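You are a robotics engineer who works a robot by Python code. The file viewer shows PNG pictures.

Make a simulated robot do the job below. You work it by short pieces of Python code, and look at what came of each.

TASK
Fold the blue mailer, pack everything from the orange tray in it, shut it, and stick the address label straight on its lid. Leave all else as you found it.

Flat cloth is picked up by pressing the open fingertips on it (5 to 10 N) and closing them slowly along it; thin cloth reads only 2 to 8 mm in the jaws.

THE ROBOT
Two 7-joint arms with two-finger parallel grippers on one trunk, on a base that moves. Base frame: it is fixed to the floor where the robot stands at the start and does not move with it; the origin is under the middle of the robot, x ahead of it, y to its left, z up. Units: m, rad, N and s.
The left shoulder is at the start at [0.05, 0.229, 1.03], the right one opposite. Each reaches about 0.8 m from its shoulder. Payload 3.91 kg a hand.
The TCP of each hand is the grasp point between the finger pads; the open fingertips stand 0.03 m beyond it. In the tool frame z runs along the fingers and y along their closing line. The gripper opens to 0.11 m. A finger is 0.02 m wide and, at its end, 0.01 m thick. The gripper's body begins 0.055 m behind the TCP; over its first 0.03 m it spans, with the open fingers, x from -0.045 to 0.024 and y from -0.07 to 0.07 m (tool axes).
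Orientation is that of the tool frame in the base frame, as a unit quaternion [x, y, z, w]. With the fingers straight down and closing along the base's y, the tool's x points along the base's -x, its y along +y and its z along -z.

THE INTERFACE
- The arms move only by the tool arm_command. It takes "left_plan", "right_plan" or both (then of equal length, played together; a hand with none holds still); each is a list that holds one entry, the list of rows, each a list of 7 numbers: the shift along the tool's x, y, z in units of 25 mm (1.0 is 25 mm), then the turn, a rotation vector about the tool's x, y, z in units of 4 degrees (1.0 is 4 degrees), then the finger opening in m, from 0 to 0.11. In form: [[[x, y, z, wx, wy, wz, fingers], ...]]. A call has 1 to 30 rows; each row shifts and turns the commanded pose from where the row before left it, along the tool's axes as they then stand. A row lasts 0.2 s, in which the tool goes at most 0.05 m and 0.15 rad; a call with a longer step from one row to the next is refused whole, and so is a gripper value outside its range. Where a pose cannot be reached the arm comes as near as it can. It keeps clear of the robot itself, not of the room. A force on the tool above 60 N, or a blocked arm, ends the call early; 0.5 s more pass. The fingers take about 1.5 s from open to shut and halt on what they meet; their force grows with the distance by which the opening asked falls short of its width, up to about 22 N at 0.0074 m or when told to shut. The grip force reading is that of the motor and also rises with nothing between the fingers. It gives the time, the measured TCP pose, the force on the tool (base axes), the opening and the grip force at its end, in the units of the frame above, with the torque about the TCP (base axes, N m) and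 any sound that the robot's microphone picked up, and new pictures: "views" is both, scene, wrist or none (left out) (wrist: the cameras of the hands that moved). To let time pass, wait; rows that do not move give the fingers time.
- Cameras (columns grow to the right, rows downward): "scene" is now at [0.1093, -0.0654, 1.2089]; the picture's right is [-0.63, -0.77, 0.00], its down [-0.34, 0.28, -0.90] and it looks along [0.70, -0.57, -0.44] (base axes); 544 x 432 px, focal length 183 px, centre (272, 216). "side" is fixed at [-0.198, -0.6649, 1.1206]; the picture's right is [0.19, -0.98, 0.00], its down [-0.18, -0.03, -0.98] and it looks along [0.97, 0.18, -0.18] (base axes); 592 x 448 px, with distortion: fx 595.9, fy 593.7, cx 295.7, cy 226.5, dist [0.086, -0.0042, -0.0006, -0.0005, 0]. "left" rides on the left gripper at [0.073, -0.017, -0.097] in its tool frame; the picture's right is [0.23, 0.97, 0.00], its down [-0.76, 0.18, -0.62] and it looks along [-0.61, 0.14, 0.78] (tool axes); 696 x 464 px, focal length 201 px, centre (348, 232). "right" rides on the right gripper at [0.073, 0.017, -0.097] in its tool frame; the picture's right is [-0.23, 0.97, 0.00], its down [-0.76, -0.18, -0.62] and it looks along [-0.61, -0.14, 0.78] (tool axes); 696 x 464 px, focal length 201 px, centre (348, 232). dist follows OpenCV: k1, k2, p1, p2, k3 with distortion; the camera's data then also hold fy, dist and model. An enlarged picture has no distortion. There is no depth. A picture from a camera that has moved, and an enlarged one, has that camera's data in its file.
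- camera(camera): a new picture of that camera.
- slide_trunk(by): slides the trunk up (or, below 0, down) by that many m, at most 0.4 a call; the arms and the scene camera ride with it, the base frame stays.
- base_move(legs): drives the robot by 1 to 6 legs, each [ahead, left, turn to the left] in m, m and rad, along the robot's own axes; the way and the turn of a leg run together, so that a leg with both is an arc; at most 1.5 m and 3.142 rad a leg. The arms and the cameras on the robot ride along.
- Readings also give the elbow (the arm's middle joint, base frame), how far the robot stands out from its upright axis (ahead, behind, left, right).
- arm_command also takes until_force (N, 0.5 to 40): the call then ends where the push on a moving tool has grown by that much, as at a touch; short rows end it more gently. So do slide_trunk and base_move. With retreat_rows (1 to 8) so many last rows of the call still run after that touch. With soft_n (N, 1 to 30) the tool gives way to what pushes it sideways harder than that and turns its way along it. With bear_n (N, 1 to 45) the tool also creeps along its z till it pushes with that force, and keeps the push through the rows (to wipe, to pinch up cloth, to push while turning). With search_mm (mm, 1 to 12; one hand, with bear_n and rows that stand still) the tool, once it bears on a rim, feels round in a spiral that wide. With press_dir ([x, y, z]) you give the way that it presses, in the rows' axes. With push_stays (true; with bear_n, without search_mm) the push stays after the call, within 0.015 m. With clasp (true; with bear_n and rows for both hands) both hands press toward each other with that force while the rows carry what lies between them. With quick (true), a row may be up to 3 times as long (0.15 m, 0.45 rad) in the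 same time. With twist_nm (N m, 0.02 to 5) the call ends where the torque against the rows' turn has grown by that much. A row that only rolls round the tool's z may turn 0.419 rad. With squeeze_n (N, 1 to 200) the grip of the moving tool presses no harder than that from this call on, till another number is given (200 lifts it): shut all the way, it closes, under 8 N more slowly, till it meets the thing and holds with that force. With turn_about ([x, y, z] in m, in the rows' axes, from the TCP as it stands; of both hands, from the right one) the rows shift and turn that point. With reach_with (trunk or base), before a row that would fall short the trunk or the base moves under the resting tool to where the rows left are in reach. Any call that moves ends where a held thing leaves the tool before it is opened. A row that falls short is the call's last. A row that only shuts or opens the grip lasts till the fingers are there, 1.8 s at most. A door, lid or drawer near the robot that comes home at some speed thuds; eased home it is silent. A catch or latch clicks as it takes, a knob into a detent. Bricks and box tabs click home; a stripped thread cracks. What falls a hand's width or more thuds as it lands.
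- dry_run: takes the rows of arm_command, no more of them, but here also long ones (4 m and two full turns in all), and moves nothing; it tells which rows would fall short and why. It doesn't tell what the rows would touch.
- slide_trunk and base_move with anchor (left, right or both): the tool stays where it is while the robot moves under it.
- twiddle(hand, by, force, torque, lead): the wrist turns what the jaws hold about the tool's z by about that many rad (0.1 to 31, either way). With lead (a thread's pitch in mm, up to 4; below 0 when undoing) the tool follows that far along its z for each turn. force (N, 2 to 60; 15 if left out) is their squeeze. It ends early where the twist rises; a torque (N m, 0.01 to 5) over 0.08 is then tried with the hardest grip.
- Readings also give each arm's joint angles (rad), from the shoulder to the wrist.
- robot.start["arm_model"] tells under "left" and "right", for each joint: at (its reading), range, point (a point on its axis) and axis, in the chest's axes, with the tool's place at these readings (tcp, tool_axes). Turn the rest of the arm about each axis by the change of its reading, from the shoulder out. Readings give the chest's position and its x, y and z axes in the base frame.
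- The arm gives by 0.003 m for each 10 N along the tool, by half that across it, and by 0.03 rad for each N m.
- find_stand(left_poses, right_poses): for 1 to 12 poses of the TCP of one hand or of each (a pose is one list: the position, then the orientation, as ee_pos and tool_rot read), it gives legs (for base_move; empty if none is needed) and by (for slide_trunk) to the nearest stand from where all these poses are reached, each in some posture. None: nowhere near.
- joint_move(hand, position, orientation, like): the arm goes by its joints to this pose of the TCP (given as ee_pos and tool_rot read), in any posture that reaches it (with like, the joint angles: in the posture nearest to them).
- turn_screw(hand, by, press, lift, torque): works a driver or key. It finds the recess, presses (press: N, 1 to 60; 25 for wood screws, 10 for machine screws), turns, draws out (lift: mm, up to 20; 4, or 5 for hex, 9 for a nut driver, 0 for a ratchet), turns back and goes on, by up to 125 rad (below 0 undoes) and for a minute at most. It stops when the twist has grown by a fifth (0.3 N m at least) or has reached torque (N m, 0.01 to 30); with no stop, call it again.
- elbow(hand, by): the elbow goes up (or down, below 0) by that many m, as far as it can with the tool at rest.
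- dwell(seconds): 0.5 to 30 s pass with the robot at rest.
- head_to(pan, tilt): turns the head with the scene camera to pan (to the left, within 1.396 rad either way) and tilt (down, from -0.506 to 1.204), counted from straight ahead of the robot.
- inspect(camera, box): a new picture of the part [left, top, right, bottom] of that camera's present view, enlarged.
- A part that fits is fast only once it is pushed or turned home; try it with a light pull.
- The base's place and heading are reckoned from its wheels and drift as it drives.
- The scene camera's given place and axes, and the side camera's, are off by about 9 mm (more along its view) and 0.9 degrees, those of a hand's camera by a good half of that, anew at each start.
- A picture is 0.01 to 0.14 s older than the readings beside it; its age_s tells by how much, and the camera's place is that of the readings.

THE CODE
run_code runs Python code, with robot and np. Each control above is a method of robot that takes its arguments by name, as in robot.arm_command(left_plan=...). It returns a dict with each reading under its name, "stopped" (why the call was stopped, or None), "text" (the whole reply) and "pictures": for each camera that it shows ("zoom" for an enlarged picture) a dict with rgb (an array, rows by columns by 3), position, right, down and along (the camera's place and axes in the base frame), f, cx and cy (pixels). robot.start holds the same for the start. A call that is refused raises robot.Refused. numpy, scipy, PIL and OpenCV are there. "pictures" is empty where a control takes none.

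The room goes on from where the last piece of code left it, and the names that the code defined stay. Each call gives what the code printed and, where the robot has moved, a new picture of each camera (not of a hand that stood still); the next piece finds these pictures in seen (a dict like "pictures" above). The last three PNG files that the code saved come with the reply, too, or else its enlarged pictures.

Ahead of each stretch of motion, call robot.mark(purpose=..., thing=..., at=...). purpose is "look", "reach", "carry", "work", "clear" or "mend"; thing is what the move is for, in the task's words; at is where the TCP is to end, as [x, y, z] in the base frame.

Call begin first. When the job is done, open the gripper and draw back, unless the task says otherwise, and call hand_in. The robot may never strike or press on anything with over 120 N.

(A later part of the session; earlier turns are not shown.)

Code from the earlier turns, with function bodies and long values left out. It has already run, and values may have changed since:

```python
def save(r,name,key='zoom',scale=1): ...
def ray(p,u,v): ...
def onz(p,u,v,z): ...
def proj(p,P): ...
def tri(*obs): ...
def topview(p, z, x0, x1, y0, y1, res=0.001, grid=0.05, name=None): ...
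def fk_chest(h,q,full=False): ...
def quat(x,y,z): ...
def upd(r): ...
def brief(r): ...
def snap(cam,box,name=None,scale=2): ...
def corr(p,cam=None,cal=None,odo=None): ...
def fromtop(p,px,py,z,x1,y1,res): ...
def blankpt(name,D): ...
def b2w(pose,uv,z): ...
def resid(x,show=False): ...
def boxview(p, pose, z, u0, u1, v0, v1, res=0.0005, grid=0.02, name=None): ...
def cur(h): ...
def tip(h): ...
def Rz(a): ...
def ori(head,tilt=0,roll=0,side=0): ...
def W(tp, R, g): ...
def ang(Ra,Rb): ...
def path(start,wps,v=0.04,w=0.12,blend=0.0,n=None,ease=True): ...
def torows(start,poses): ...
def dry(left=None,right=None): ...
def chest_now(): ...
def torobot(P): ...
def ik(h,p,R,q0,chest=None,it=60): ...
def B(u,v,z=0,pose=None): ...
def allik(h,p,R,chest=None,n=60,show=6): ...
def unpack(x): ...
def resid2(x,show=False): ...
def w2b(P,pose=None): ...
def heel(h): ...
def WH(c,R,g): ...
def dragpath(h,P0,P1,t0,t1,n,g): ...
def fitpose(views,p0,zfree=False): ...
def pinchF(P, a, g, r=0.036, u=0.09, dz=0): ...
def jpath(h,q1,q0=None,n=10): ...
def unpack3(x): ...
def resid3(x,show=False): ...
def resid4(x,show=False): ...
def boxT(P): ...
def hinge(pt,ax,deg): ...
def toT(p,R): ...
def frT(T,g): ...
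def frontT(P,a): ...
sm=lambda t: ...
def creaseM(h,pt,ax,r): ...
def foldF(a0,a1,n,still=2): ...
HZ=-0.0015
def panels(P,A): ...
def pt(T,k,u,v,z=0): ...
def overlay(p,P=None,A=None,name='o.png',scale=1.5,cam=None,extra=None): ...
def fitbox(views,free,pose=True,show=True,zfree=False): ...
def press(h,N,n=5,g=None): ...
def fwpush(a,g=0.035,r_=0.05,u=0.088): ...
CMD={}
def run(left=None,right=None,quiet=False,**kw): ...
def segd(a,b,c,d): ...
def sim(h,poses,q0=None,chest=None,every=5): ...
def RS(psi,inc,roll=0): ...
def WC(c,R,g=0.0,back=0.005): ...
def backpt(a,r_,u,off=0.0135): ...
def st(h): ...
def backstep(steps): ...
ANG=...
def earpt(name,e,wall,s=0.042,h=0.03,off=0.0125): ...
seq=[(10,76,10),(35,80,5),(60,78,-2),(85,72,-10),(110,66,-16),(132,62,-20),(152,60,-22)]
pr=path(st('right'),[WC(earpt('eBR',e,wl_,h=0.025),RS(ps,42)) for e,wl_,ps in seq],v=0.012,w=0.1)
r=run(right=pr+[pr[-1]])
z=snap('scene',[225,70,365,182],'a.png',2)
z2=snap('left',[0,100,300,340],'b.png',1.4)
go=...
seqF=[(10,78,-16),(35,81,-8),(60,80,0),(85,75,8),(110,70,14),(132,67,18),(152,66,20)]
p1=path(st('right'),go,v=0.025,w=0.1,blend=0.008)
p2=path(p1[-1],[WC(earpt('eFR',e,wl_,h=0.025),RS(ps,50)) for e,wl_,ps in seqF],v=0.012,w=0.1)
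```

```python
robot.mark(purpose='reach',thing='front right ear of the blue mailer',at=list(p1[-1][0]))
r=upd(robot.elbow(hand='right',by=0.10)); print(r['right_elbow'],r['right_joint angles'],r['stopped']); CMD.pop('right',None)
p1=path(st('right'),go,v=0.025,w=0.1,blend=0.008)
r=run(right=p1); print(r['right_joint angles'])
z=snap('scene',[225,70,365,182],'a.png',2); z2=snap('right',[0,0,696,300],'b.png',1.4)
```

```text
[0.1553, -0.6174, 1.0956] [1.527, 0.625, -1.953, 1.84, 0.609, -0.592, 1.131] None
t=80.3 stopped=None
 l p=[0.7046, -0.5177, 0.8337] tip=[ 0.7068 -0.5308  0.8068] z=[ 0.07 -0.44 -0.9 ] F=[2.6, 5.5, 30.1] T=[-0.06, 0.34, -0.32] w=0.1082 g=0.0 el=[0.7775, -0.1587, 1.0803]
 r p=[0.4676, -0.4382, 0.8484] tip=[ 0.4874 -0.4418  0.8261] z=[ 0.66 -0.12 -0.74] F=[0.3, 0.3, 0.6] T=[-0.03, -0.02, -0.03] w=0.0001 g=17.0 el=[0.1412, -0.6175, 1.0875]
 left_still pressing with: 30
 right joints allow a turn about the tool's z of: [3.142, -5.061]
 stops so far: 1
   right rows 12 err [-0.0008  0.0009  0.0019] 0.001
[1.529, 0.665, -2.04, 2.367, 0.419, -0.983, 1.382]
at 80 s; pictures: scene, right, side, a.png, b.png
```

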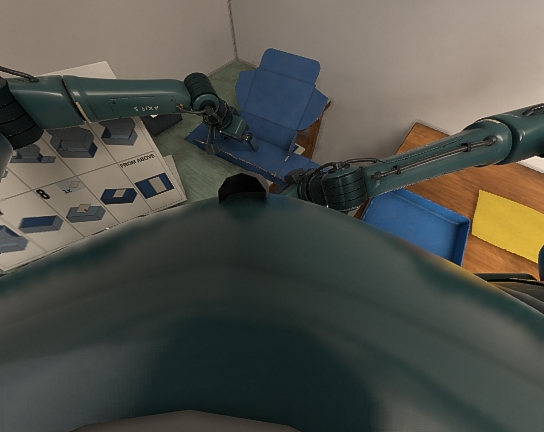

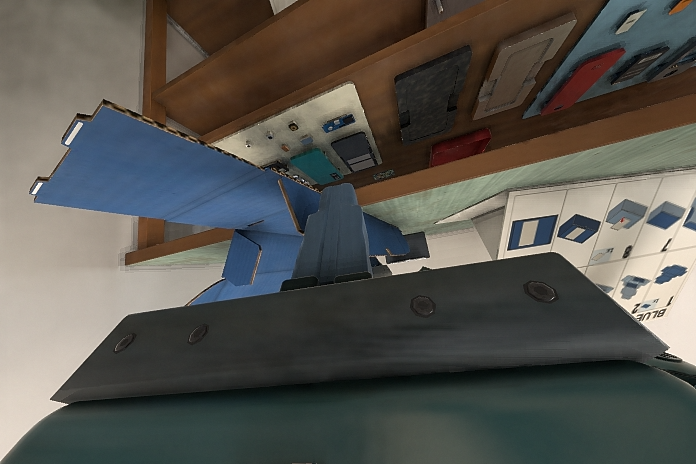

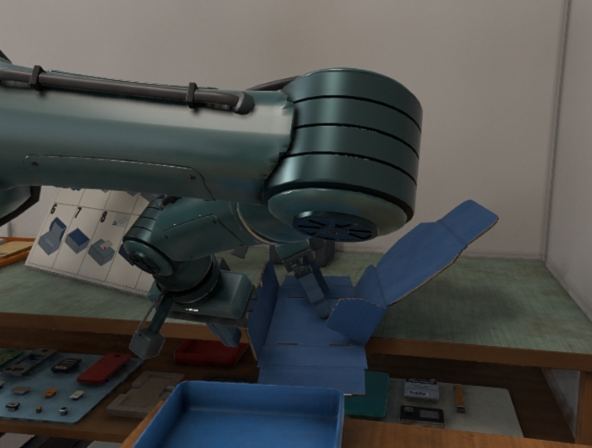

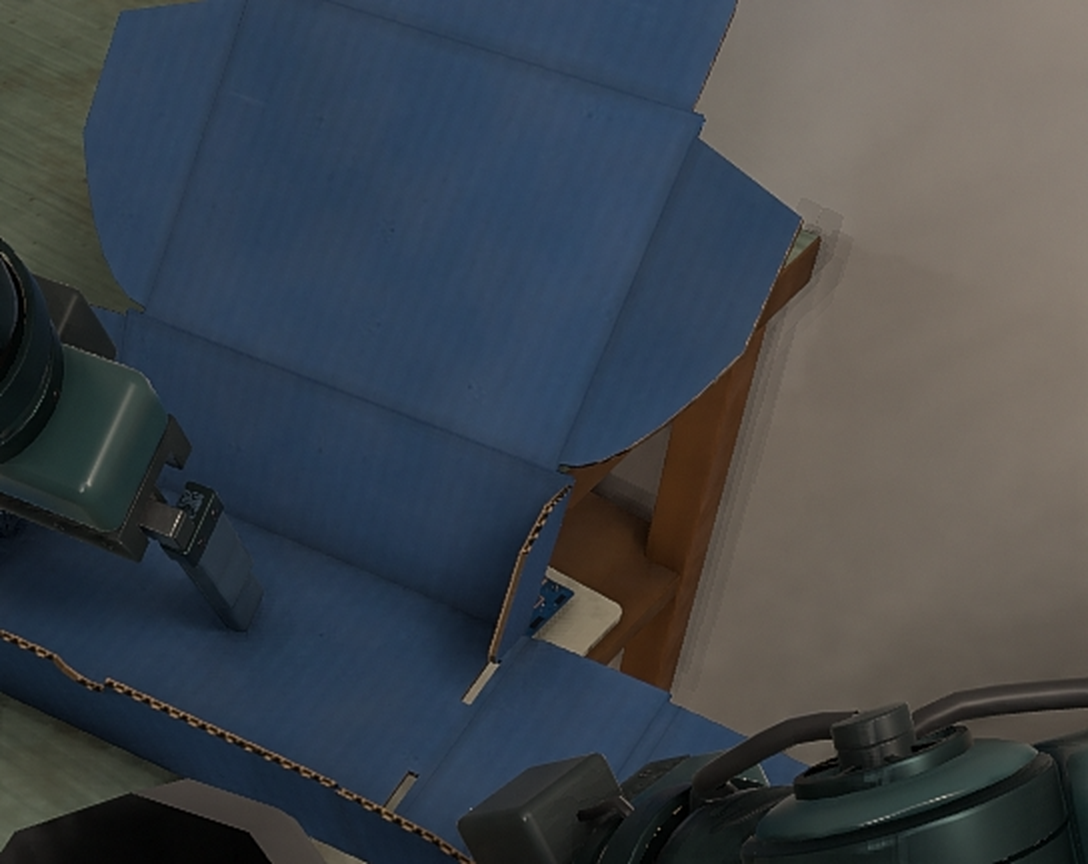

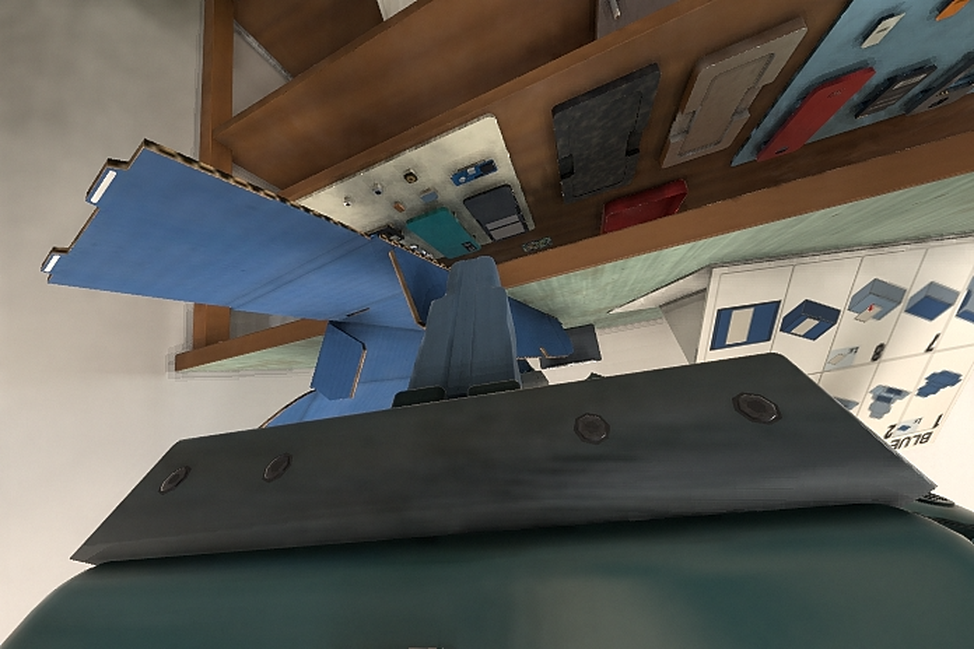

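```python
p2=path(st('right'),[WC(earpt('eFR',e,wl_,h=0.025),RS(ps,50)) for e,wl_,ps in seqF],v=0.012,w=0.1)
p3=path(p2[-1],[WC(B(0.098,-0.036,0.038),RS(16,50)),WC(B(0.15,-0.025,0.05),RS(5,52))],v=0.02,blend=0.006)
robot.mark(purpose='work',thing='front right ear of the blue mailer: fold it in',at=list(p2[-1][0]))
r=run(right=p2+[p2[-1]]+p3); print(r['right_joint angles'])
z21s=snap('scene',[225,90,355,193],'a.png',2); z21r=snap('right',[100,0,696,300],'b.png',1.5)
```

```text
t=84.8 stopped=None
 l p=[0.7045, -0.518, 0.8337] tip=[ 0.7068 -0.5311  0.8068] z=[ 0.08 -0.44 -0.9 ] F=[3.4, 5.6, 30.6] T=[-0.05, 0.38, -0.22] w=0.108 g=0.0 el=[0.7749, -0.154, 1.0813]
 r p=[0.4813, -0.5159, 0.8713] tip=[ 0.4992 -0.5117  0.8476] z=[ 0.6   0.14 -0.79] F=[0.2, 0.3, 1.1] T=[-0.03, 0.01, 0.01] w=0.0001 g=17.2 el=[0.1071, -0.6134, 1.1496]
 left_still pressing with: 30
 right joints allow a turn about the tool's z of: [2.793, -3.491]
 stops so far: 1
   right rows 20 err [ 0.0015  0.0019 -0.0003] 0.005
[1.799, 0.77, -2.161, 2.063, 1.365, -0.464, 0.23]
at 85 s; pictures: scene, right, side, a.png, b.png
```

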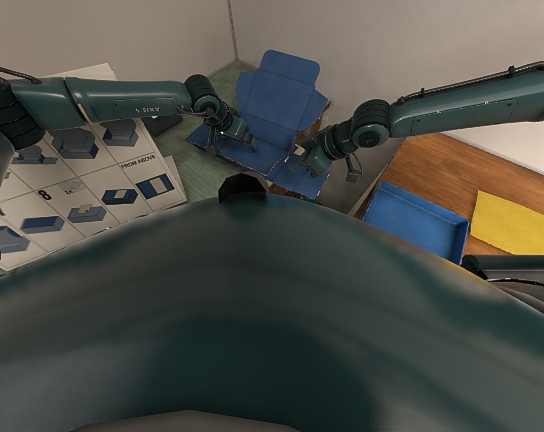

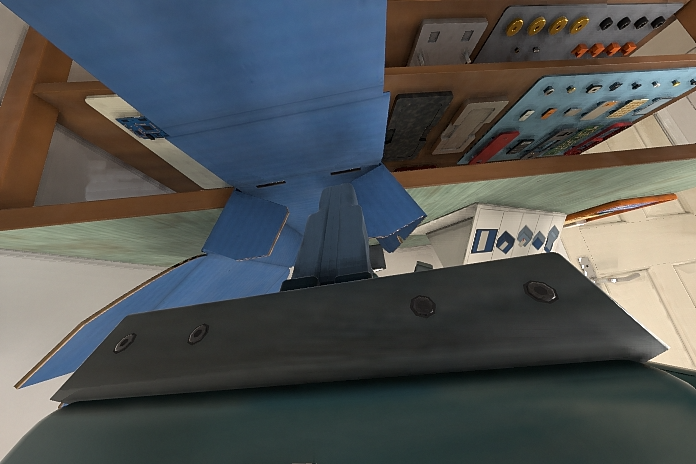

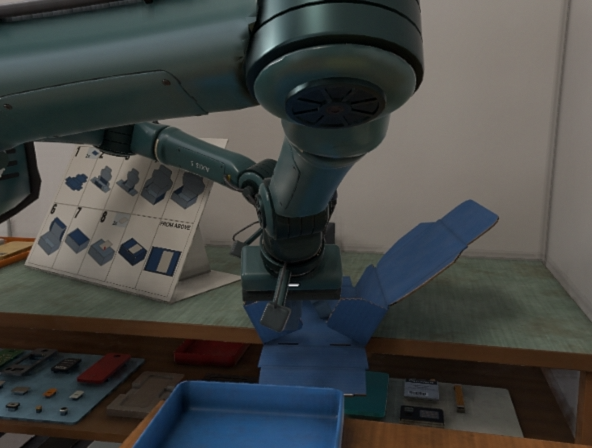

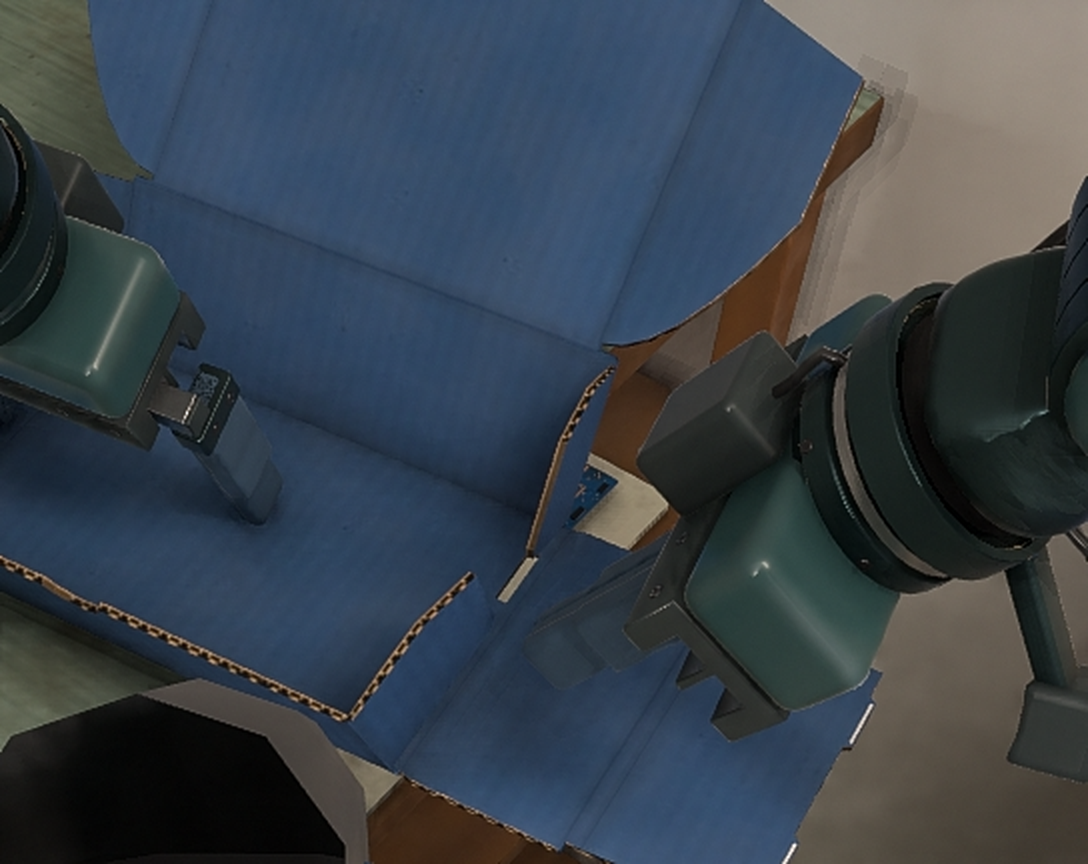

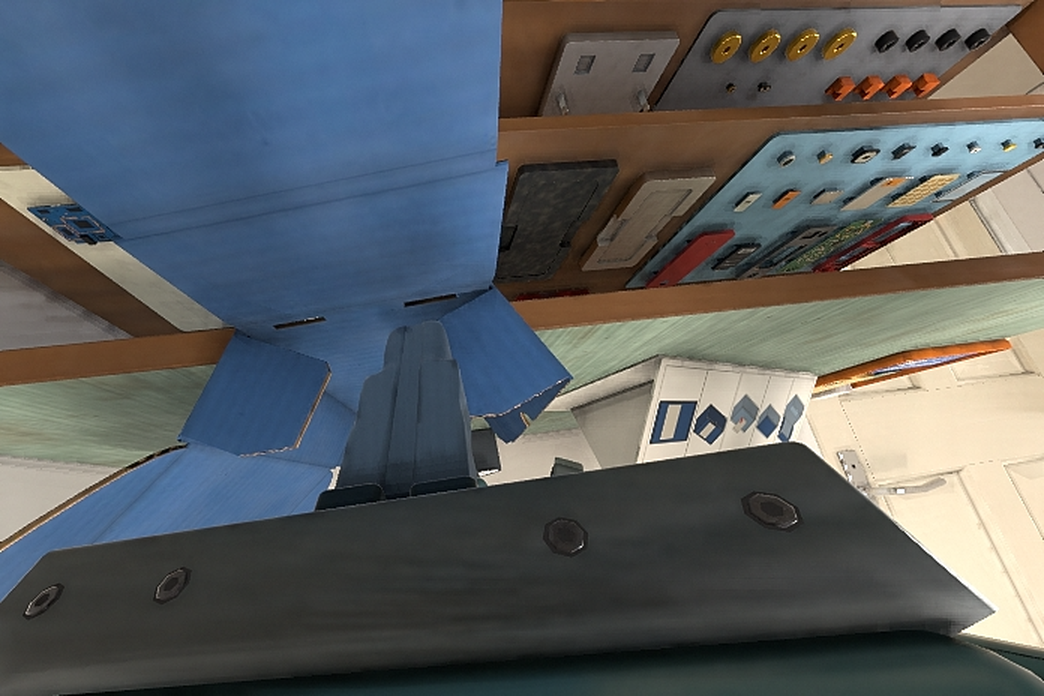

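```python
ANG.update(B=62,F=65,eBR=80,eFR=80)
BP,ANG=fitbox([(z21s,2,[('slotRB',(517,579)),('innerRB',(881,672)),(('L',.0985,.131),(602,347)),(('L',-.0985,.131),(152,176)),(('dR',.1513,.235),(862,80)),(('F',.106,-.13),(346,717)),(('eFR',.167,-.112),(468,574)),(('eBR',.167,.112),(562,443)),(('eBR',.167,.072),(527,553)),(('oR',.1715,-.068),(563,848))]),
 (z21r,1.5,[('slotRB',(300,322)),('slotRF',(431,301)),(('B',.106,.131,-.003),(179,440)),(('F',.106,-.13,-.003),(572,378)),(('eBR',.167,.112,-.003),(297,448)),(('oR',.1715,-.068),(506,165)),(('oR',.1715,.068),(115,241))])],['B','L','eBR','F','eFR','oR'])
z=snap('side',[220,190,520,415],'b.png',1.8); overlay(z,name='a.png',scale=1.8); overlay(z21r,name='c.png')
```

```text
pose [ 0.6475 -0.522  -1.4337] -82.1 dz 0.3755 {'B': np.float64(61.0), 'L': np.float64(-22.0), 'eBR': np.float64(82.8), 'F': np.float64(65.3), 'eFR': np.float64(82.0), 'oR': np.float64(-0.9)} res mm [ 0.5 -0.7  0.2  1.3 -0.8  2.  -0.8  3.   0.7 -0.1  1.9 -0.3 -0.5  1.4 -0.7 -0.1 -0.5  1.3 -2.1  0.6 -0.4  0.5 -1.1 -0.8 -2.5 -1.5 -0.3 -1.3 -3.5 -3.1 -0.5
  0.9  0.6  1.4]
at 85 s; pictures: b.png, a.png, c.png
```

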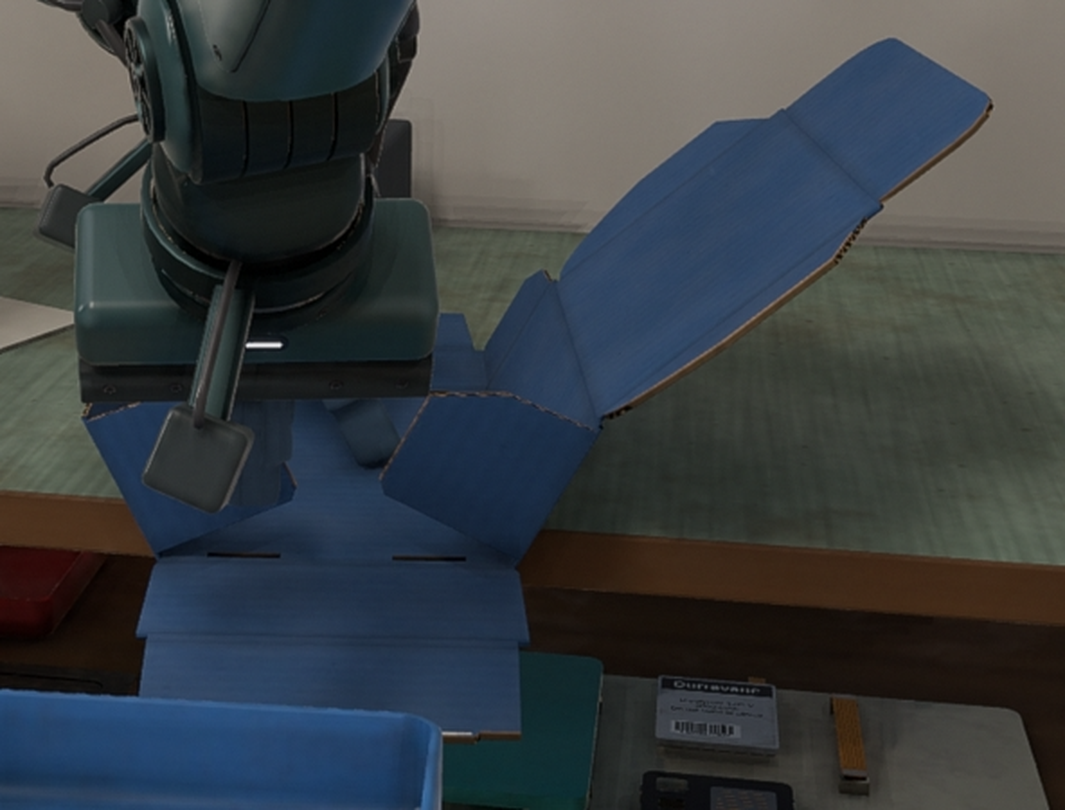

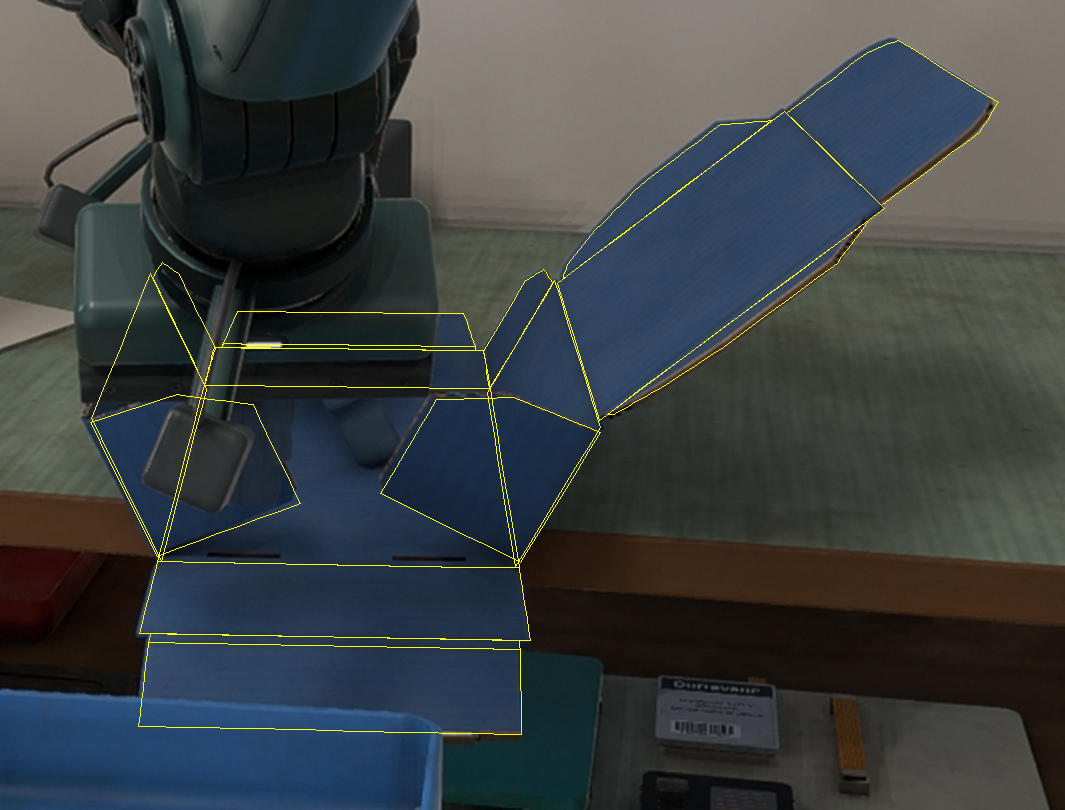

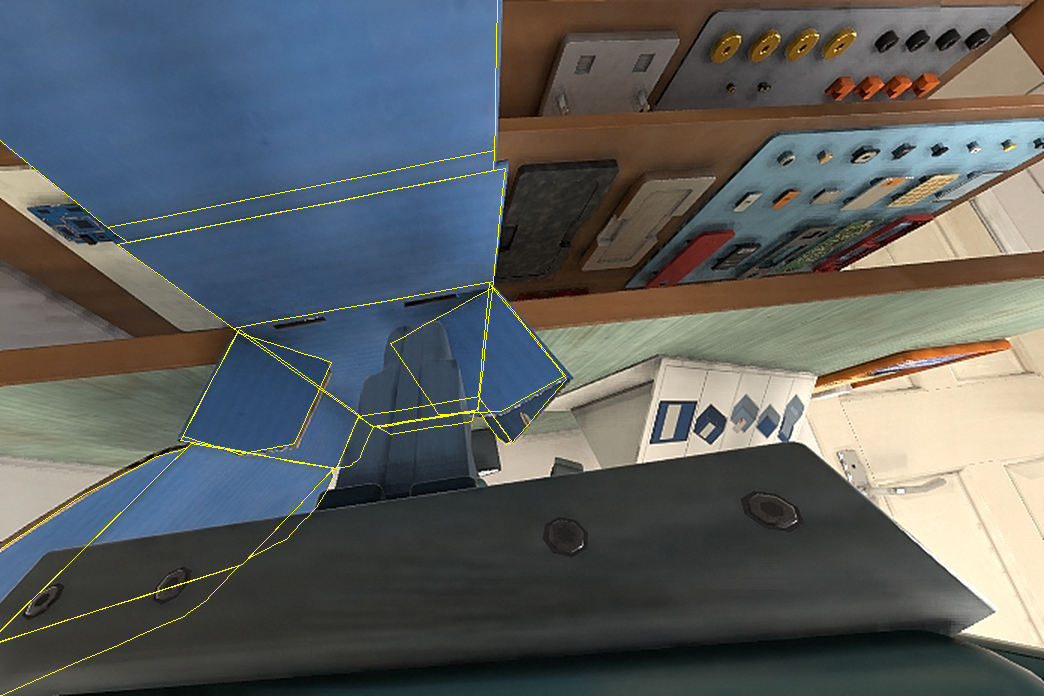

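```python
hd=np.degrees(BP[2]); uu=B(1,0)-B(0,0); vv=B(0,1)-B(0,0)
def RSide(sig,tilt=0): return ori(hd,tilt,0,side=sig)
print(RSide(35)[:,2]@uu,RSide(35)[:,1]@uu)
def WP(u,z,sig,g,v=0.008,yoff=0.009,tilt=0):
    # (u,z): corner of the inner finger's tip, yoff from its pad
    R=RSide(sig,tilt); return W(B(u,v,z)-R[:,1]*(g/2+yoff),R,g)
go=[WP(0.21,0.045,20,0,v=-0.01),WP(0.252,0.02,30,0,v=-0.01),WP(0.247,-0.006,33,0,v=-0.01),WP(0.229,-0.023,35,0,v=-0.01)]
ph1=[WP(0.226,0.002,35,0,v=-0.008),WP(0.219,0.028,35,0,v=-0.005),WP(0.198,0.066,35,0,v=0),WP(0.170,0.089,35,0),WP(0.135,0.103,33,0),WP(0.10,0.107,30,0)]
p1=path(st('right'),go,v=0.02,w=0.12,blend=0.004); p2=path(p1[-1],ph1,v=0.016)
sim('right',p1+p2,every=3); dry(right=p1+p2)
```

```text
-0.5735764363510459 -0.8191520442889917
0 e0.000 [ 1.77  0.78 -2.13  2.07  1.33 -0.5   0.3 ] el [ 0.1  -0.61  1.15] wr [ 0.37 -0.54  1.02]
3 e0.000 [ 1.7   0.84 -2.03  2.11  1.26 -0.64  0.67] el [ 0.09 -0.61  1.13] wr [ 0.36 -0.54  1.03]
6 e0.000 [ 1.66  0.87 -1.95  2.13  1.25 -0.77  0.99] el [ 0.08 -0.61  1.12] wr [ 0.36 -0.53  1.04]
9 e0.000 [ 1.62  0.89 -1.88  2.13  1.29 -0.88  1.29] el [ 0.07 -0.61  1.12] wr [ 0.36 -0.54  1.04]
12 e0.000 [ 1.6   0.91 -1.83  2.11  1.36 -0.98  1.56] el [ 0.07 -0.61  1.11] wr [ 0.36 -0.54  1.05]
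15 e0.000 [ 1.54  1.01 -1.81  2.14  1.37 -0.95  1.68] el [ 0.04 -0.6   1.1 ] wr [ 0.33 -0.56  1.04]
18 e0.000 [ 1.37  1.16 -1.83  2.16  1.25 -0.69  1.58] el [-0.01 -0.58  1.08] wr [ 0.28 -0.56  0.98]
21 e0.000 [ 1.31  1.1  -1.81  2.11  1.19 -0.62  1.61] el [ 0.01 -0.59  1.07] wr [ 0.29 -0.56  0.96]
24 e0.000 [ 1.38  1.11 -1.74  2.15  1.3  -0.73  1.6 ] el [ 0.01 -0.59  1.08] wr [ 0.3  -0.57  1.  ]
27 e0.000 [ 1.45  1.06 -1.67  2.13  1.38 -0.82  1.62] el [ 0.02 -0.6   1.09] wr [ 0.32 -0.57  1.04]
30 e0.000 [ 1.49  0.94 -1.62  2.05  1.43 -0.89  1.65] el [ 0.06 -0.61  1.1 ] wr [ 0.36 -0.57  1.07]
33 e0.000 [ 1.53  0.78 -1.6   1.94  1.46 -0.98  1.7 ] el [ 0.11 -0.62  1.1 ] wr [ 0.41 -0.56  1.09]
35 e0.000 [ 1.54  0.69 -1.59  1.87  1.47 -1.02  1.72] el [ 0.14 -0.62  1.11] wr [ 0.43 -0.56  1.09]
{'tray': (np.float64(-0.021), 'body', 18), 'cab': (np.float64(-0.018), 'body', 19)}
every row is in reach
at 85 s; pictures: scene, side
```

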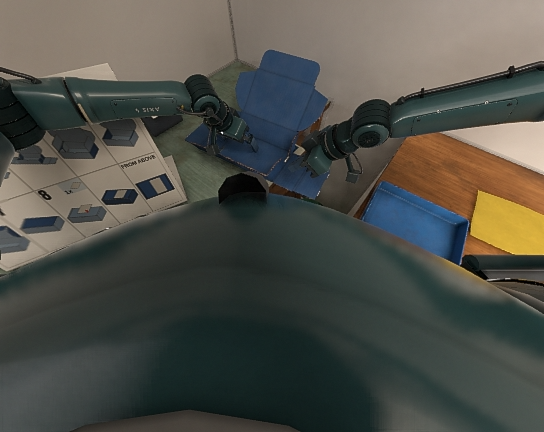

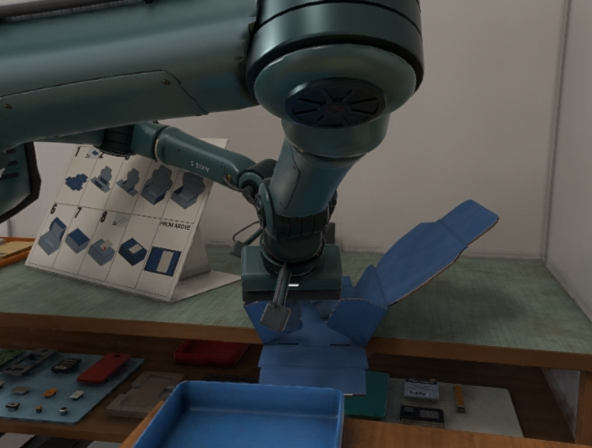

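```python
def flappt(th,r_,v,d,s=1):
    t=np.radians(th); return B(s*(0.109+r_*np.cos(t)+(d+.0015)*np.sin(t)),v,HZ+r_*np.sin(t)-(d+.0015)*np.cos(t))
def WT(c,R,g=0.0): return W(c,R,g)
go=[WT(B(0.19,-0.06,0.035),RSide(18,22)),WT(B(0.208,-0.083,0.0),RSide(12,38)),WT(B(0.21,-0.056,-0.029),RSide(10,42))]
ph1=[WT(flappt(th,r_,v,d),RSide(sg,tl)) for th,r_,v,d,sg,tl in((0,.101,-.053,.024,10,42),(18,.102,-.052,.021,17,42),(36,.104,-.05,.018,26,38),(55,.107,-.04,.011,36,25),(74,.108,-.018,.007,34,10),(92,.108,0.005,.002,30,0))]
p1=path(st('right'),go,v=0.02,w=0.14,blend=0.004); p2=path(p1[-1],ph1,v=0.016,w=0.12)
sim('right',p1+p2,every=3); dry(right=p1+p2); print(len(p1),len(p2))
```

```text
0 e0.000 [ 1.76  0.79 -2.12  2.09  1.26 -0.5   0.37] el [ 0.1  -0.61  1.15] wr [ 0.36 -0.54  1.02]
3 e0.000 [ 1.59  0.83 -1.94  2.21  0.89 -0.76  1.02] el [ 0.09 -0.62  1.11] wr [ 0.35 -0.5   1.02]
6 e0.000 [ 1.46  0.8  -1.81  2.29  0.74 -1.04  1.51] el [ 0.1  -0.62  1.08] wr [ 0.35 -0.46  1.02]
9 e0.000 [ 1.38  0.72 -1.72  2.32  0.72 -1.31  1.92] el [ 0.12 -0.61  1.06] wr [ 0.36 -0.43  1.03]
12 e0.000 [ 1.31  0.62 -1.66  2.32  0.75 -1.56  2.3 ] el [ 0.15 -0.61  1.04] wr [ 0.38 -0.41  1.03]
15 e0.000 [ 1.24  0.41 -1.9   2.27  0.48 -1.87  2.49] el [ 0.21 -0.59  1.01] wr [ 0.38 -0.34  0.96]
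18 e0.000 [ 1.24  0.43 -1.95  2.21  0.41 -1.83  2.48] el [ 0.21 -0.59  1.01] wr [ 0.38 -0.36  0.94]
21 e0.000 [ 1.27  0.55 -1.86  2.37  0.36 -1.78  2.5 ] el [ 0.17 -0.6   1.03] wr [ 0.35 -0.37  0.98]
24 e0.000 [ 1.29  0.75 -1.67  2.44  0.47 -1.49  2.42] el [ 0.11 -0.61  1.04] wr [ 0.34 -0.41  1.03]
27 e0.000 [ 1.36  0.83 -1.53  2.3   0.86 -1.18  2.18] el [ 0.09 -0.61  1.07] wr [ 0.36 -0.47  1.07]
30 e0.000 [ 1.43  0.76 -1.48  2.03  1.26 -1.09  1.86] el [ 0.12 -0.62  1.08] wr [ 0.4  -0.53  1.09]
32 e0.000 [ 1.44  0.69 -1.46  1.88  1.42 -1.11  1.71] el [ 0.14 -0.62  1.08] wr [ 0.43 -0.56  1.1 ]
{'tray': (np.float64(0.035), 'body', 20), 'cab': (np.float64(0.034), 'body', 19)}
every row is in reach
18 15
at 85 s; pictures: scene, side
```

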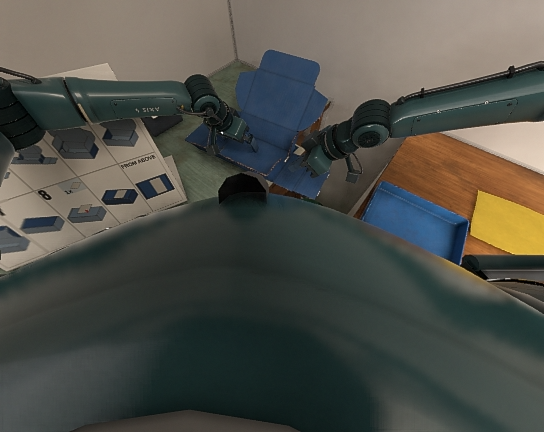

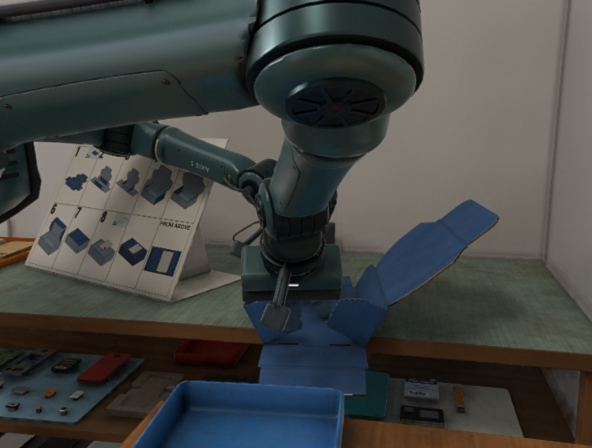

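```python
robot.mark(purpose='reach',thing='right side flap of the blue mailer',at=list(p1[-1][0]))
r=run(right=p1); print(r['right_joint angles'],w2b(tip('right')))
z=snap('right',[150,60,550,330],'a.png',1.4)
```

```text
t=88.8 stopped=None
 l p=[0.7044, -0.5182, 0.8337] tip=[ 0.7068 -0.5313  0.8068] z=[ 0.08 -0.44 -0.9 ] F=[3.0, 4.6, 28.8] T=[-0.06, 0.37, -0.11] w=0.108 g=0.0 el=[0.7749, -0.154, 1.0813]
 r p=[0.425, -0.4779, 0.794] tip=[ 0.4316 -0.4974  0.7722] z=[ 0.22 -0.65 -0.73] F=[0.1, -0.2, -0.8] T=[0.02, -0.02, 0.01] w=0.0001 g=17.1 el=[0.2196, -0.5934, 1.0221]
 left_still pressing with: 30
 right joints allow a turn about the tool's z of: [1.745, -6.109]
 stops so far: 1
   right rows 18 err [-0.0003 -0.0021 -0.0009] 0.008
[1.292, 0.387, -2.011, 2.196, 0.454, -1.808, 2.527] [ 0.2105 -0.0539 -0.0298]
at 89 s; pictures: scene, right, side, a.png
```

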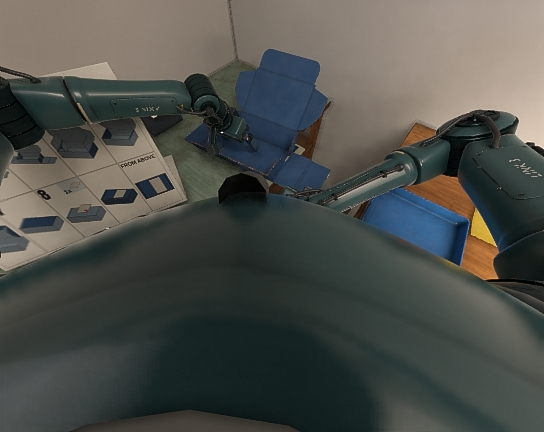

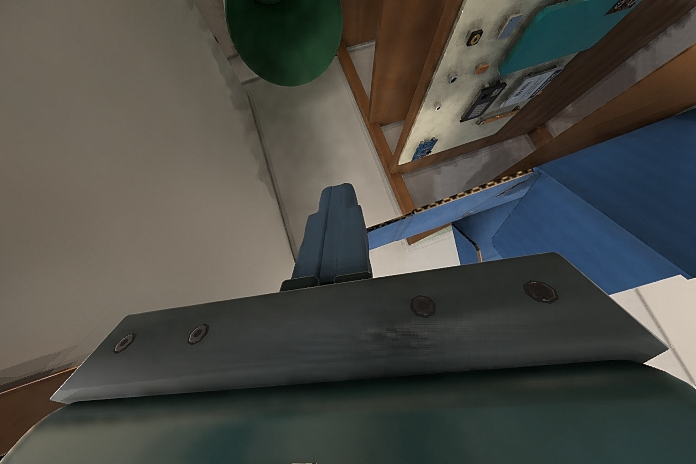

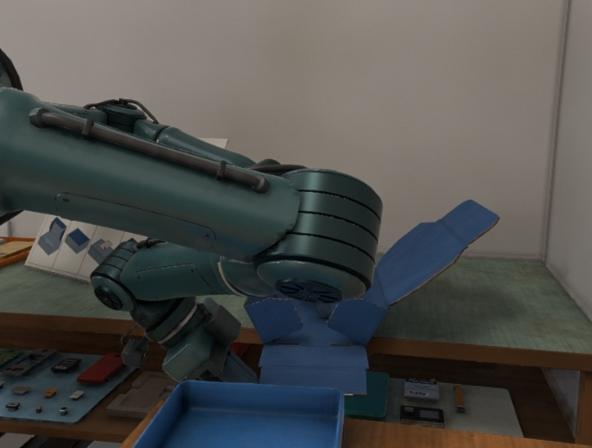

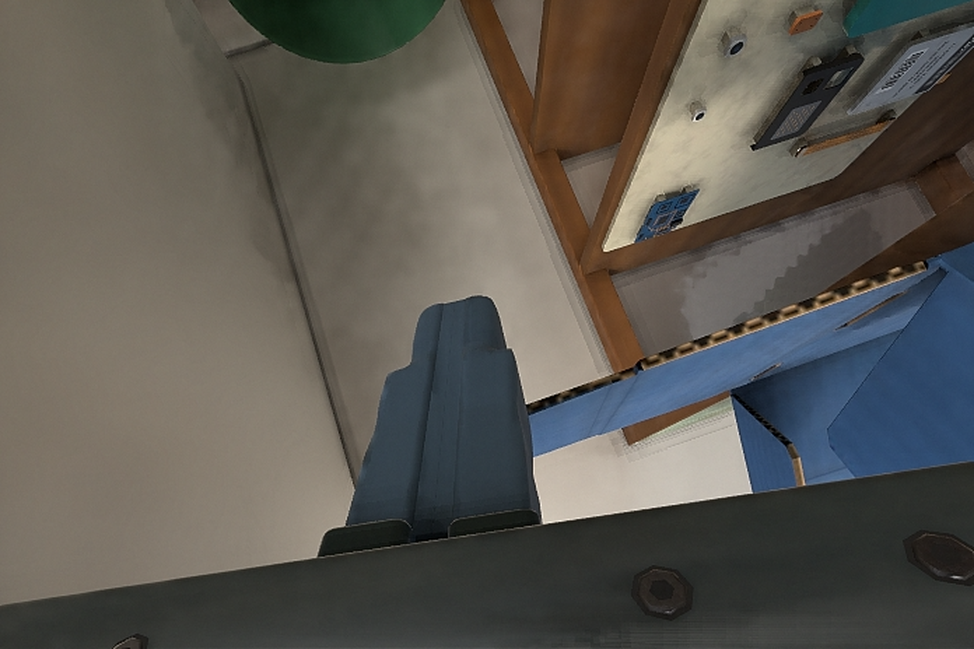

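```python
def rep(r,h='right'):
    F=np.array(r.get(h+'_mean force',r[h+'_force'])); print(r['stopped'],'F uvz',np.array([F@uu,F@vv,F[2]]).round(1),'tip',w2b(tip(h)),'w',r[h+'_gripper_width'],r[h+'_grasp_force'],'el',r[h+'_elbow'],'q',r[h+'_joint angles'],{k:v for k,v in r.items() if 'sound' in k or 'heard' in k or 'reach' in k})
pa=path(st('right'),ph1[:4],v=0.016,w=0.12)
robot.mark(purpose='work',thing='right side wall of the blue mailer: fold it up',at=list(ph1[-1][0]))
r=run(right=pa+[pa[-1]]*2,quiet=True); rep(r)
z=snap('scene',[225,90,355,193],'a.png',2)
if np.linalg.norm(r['right_mean force'])<6:
    pa=path(st('right'),ph1[4:],v=0.016,w=0.12); r=run(right=pa+[pa[-1]]*2,quiet=True); rep(r)
    z22s=snap('scene',[225,70,355,193],'b.png',2); z22r=snap('right',[200,0,696,330],'c.png',1.5)
```

```text
None F uvz [ 0.5 -0.5 -1.6] tip [ 0.1816 -0.0385  0.0805] w 0.0001 16.9 el [0.1004, -0.6158, 1.0835] q [1.464, 0.803, -1.77, 2.429, 0.571, -1.278, 2.477] {}
None F uvz [ 1.2 -0.1  0.1] tip [0.1081 0.0032 0.1048] w 0.0001 17.2 el [0.1402, -0.6213, 1.1219] q [1.604, 0.688, -1.655, 1.881, 1.497, -0.983, 1.733] {}
at 93 s; pictures: scene, right, side, a.png, b.png, c.png
```

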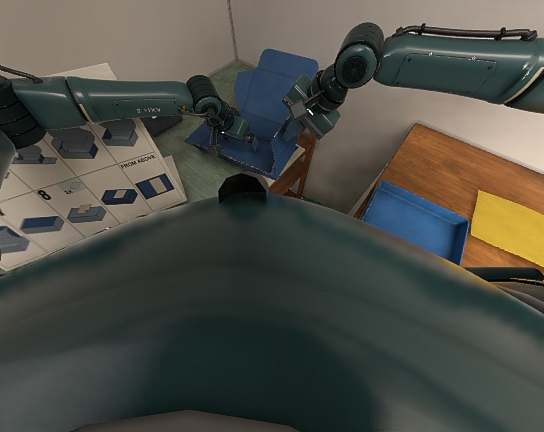

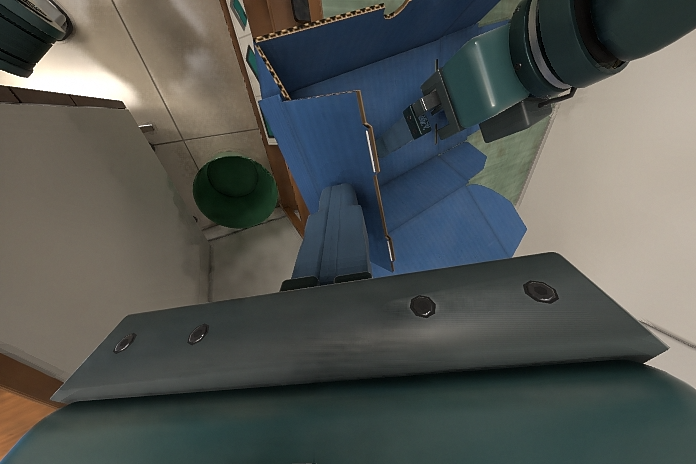

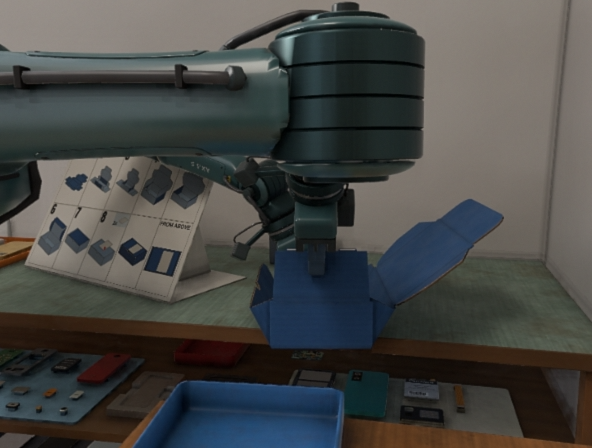

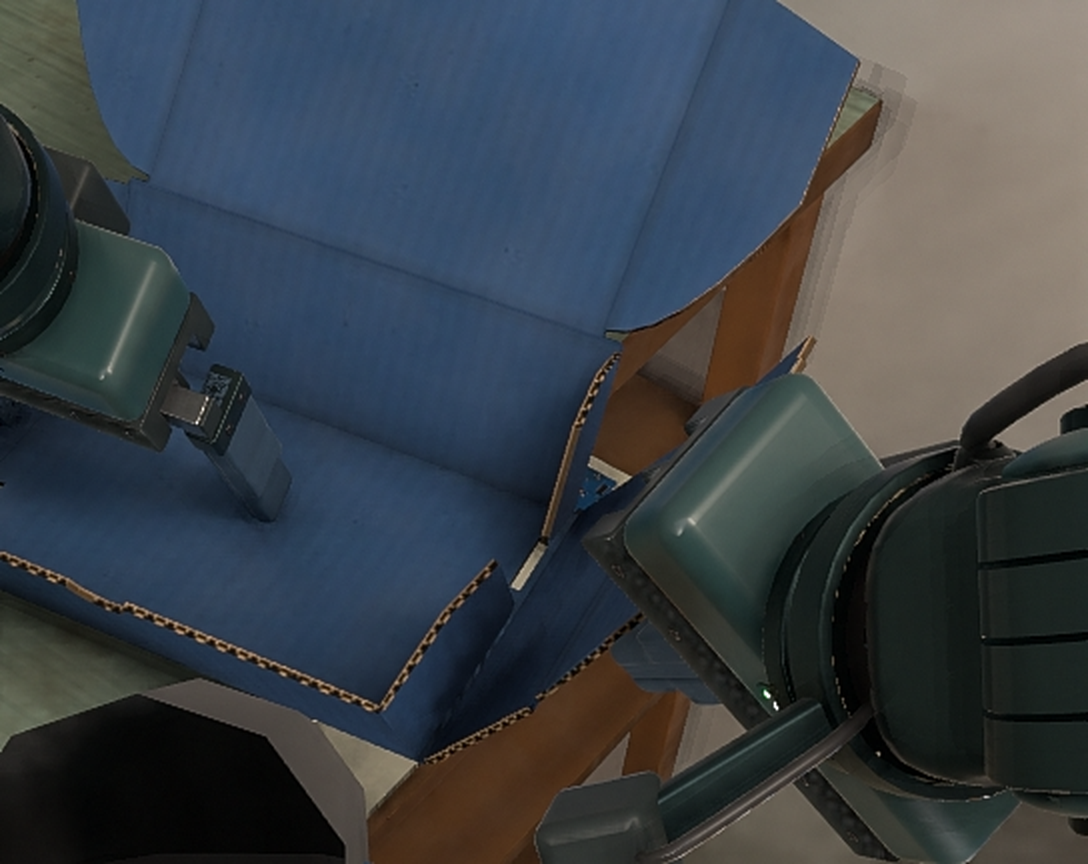

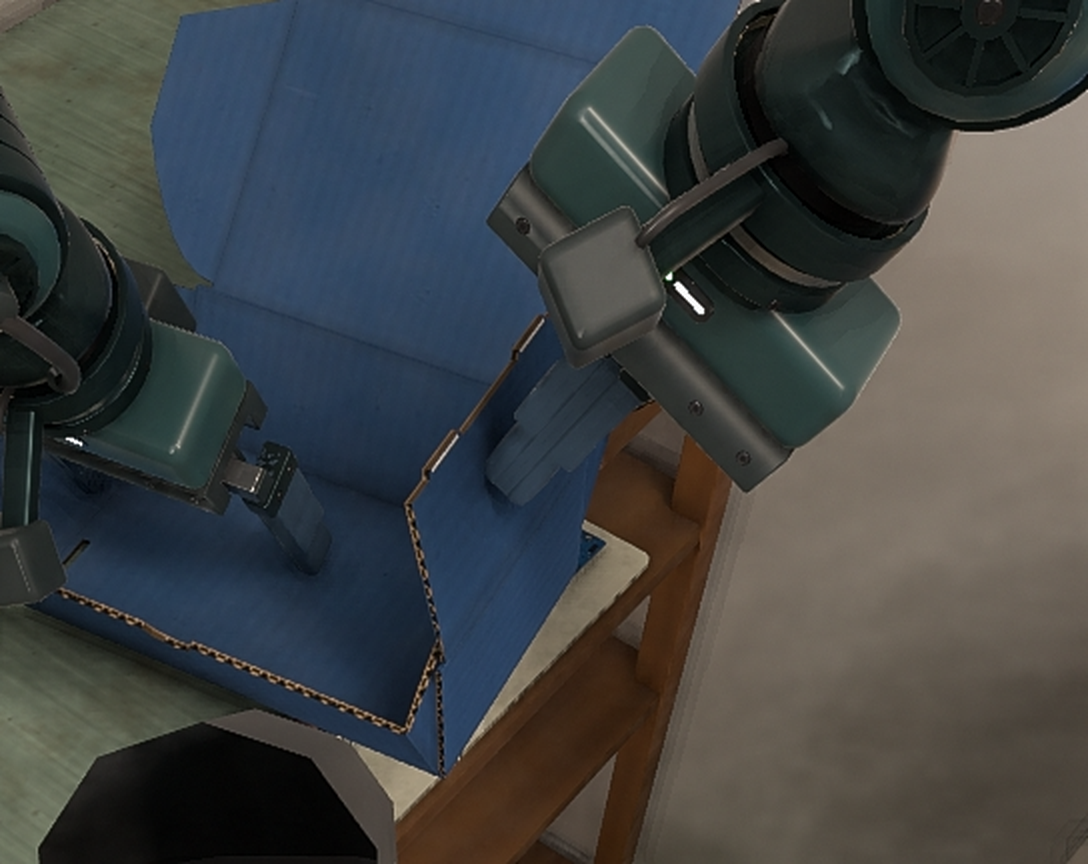

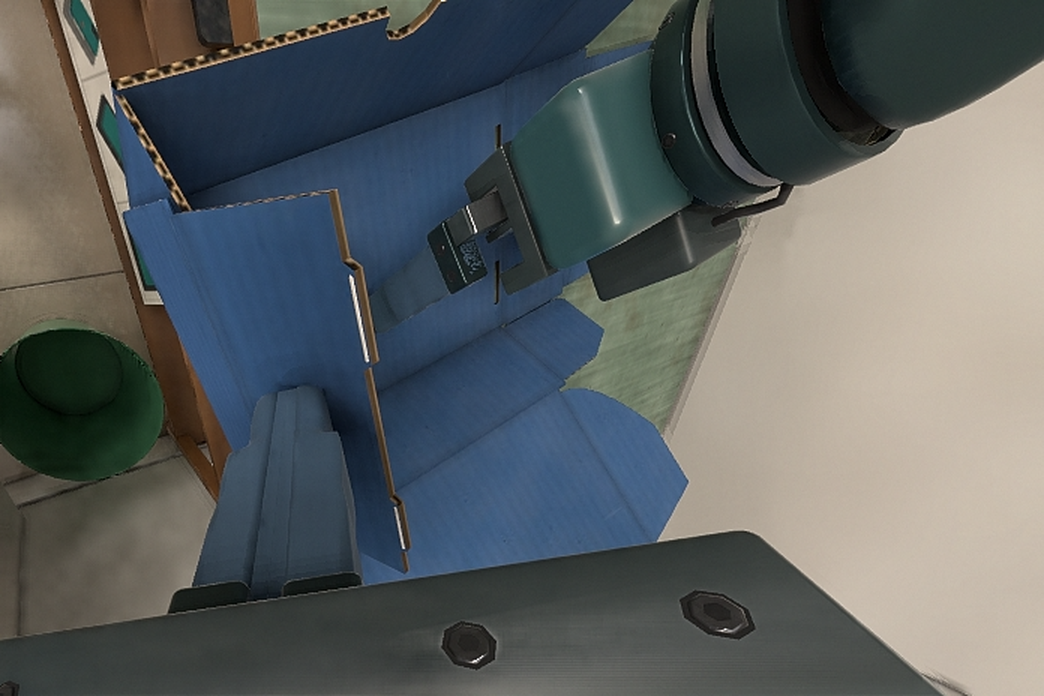

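```python
ANG.update(oR=84,sR=14,iR=14)
BP,ANG=fitbox([(z22s,2,[(('iR',.2392,-.0606),(408,503)),(('oR',.1715,-.068),(438,665)),(('base',.109,-.068,-.0015),(442,775)),(('F',.106,-.13),(403,731)),(('L',-.0985,.131),(213,286)),(('F',.011,-.13),(193,647))]),
 (z22r,1.5,[(('iR',.2392,-.0606,-.003),(330,190)),(('iR',.2392,.0606,-.003),(404,570)),(('oR',.1715,-.068,-.003),(125,212)),(('F',.106,-.13),(118,89)),(('F',.011,-.13),(387,17)),('slotLB',(497,281)),('slotLF',(499,137)),(('L',-.0985,.131),(561,390))])],['B','F','oR','sR','iR'])
pa=path(st('right'),[WT(B(0.094,0.005,0.103),RSide(27)),WT(B(0.078,0.005,0.094),RSide(22)),WT(B(0.068,0.005,0.078),RSide(16))],v=0.01,w=0.1)
robot.mark(purpose='work',thing='right inner wall of the blue mailer: roll it over the ears',at=list(pa[-1][0]))
r=run(right=pa+[pa[-1]]*2,quiet=True); rep(r)
z23s=snap('scene',[225,80,355,193],'b.png',2); z23r=snap('right',[200,0,696,330],'c.png',1.5); z23d=snap('side',[230,220,430,370],'a.png',1.6)
```

```text
pose [ 0.6484 -0.528  -1.3818] -79.2 dz 0.0 {'B': np.float64(56.6), 'F': np.float64(61.9), 'oR': np.float64(89.8), 'sR': np.float64(14.3), 'iR': np.float64(2.1)} res mm [-1.1 -0.1  1.4  2.  -0.   0.   0.4  0.5 -1.6  0.8 -2.1 -0.4 -1.   4.2 -0.8 -1.6 13.  -0.7  0.9  1.  -0.1 -1.3 -0.2 -0.1 -1.2 14.4 -5.3 -0.3]
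None F uvz [-0.2 -0.6  4.4] tip [0.0659 0.0055 0.0807] w 0.0001 17.5 el [0.2301, -0.6032, 1.125] q [1.637, 0.387, -1.714, 1.536, 1.616, -1.18, 1.658] {}
at 95 s; pictures: scene, right, side, b.png, c.png, a.png
```

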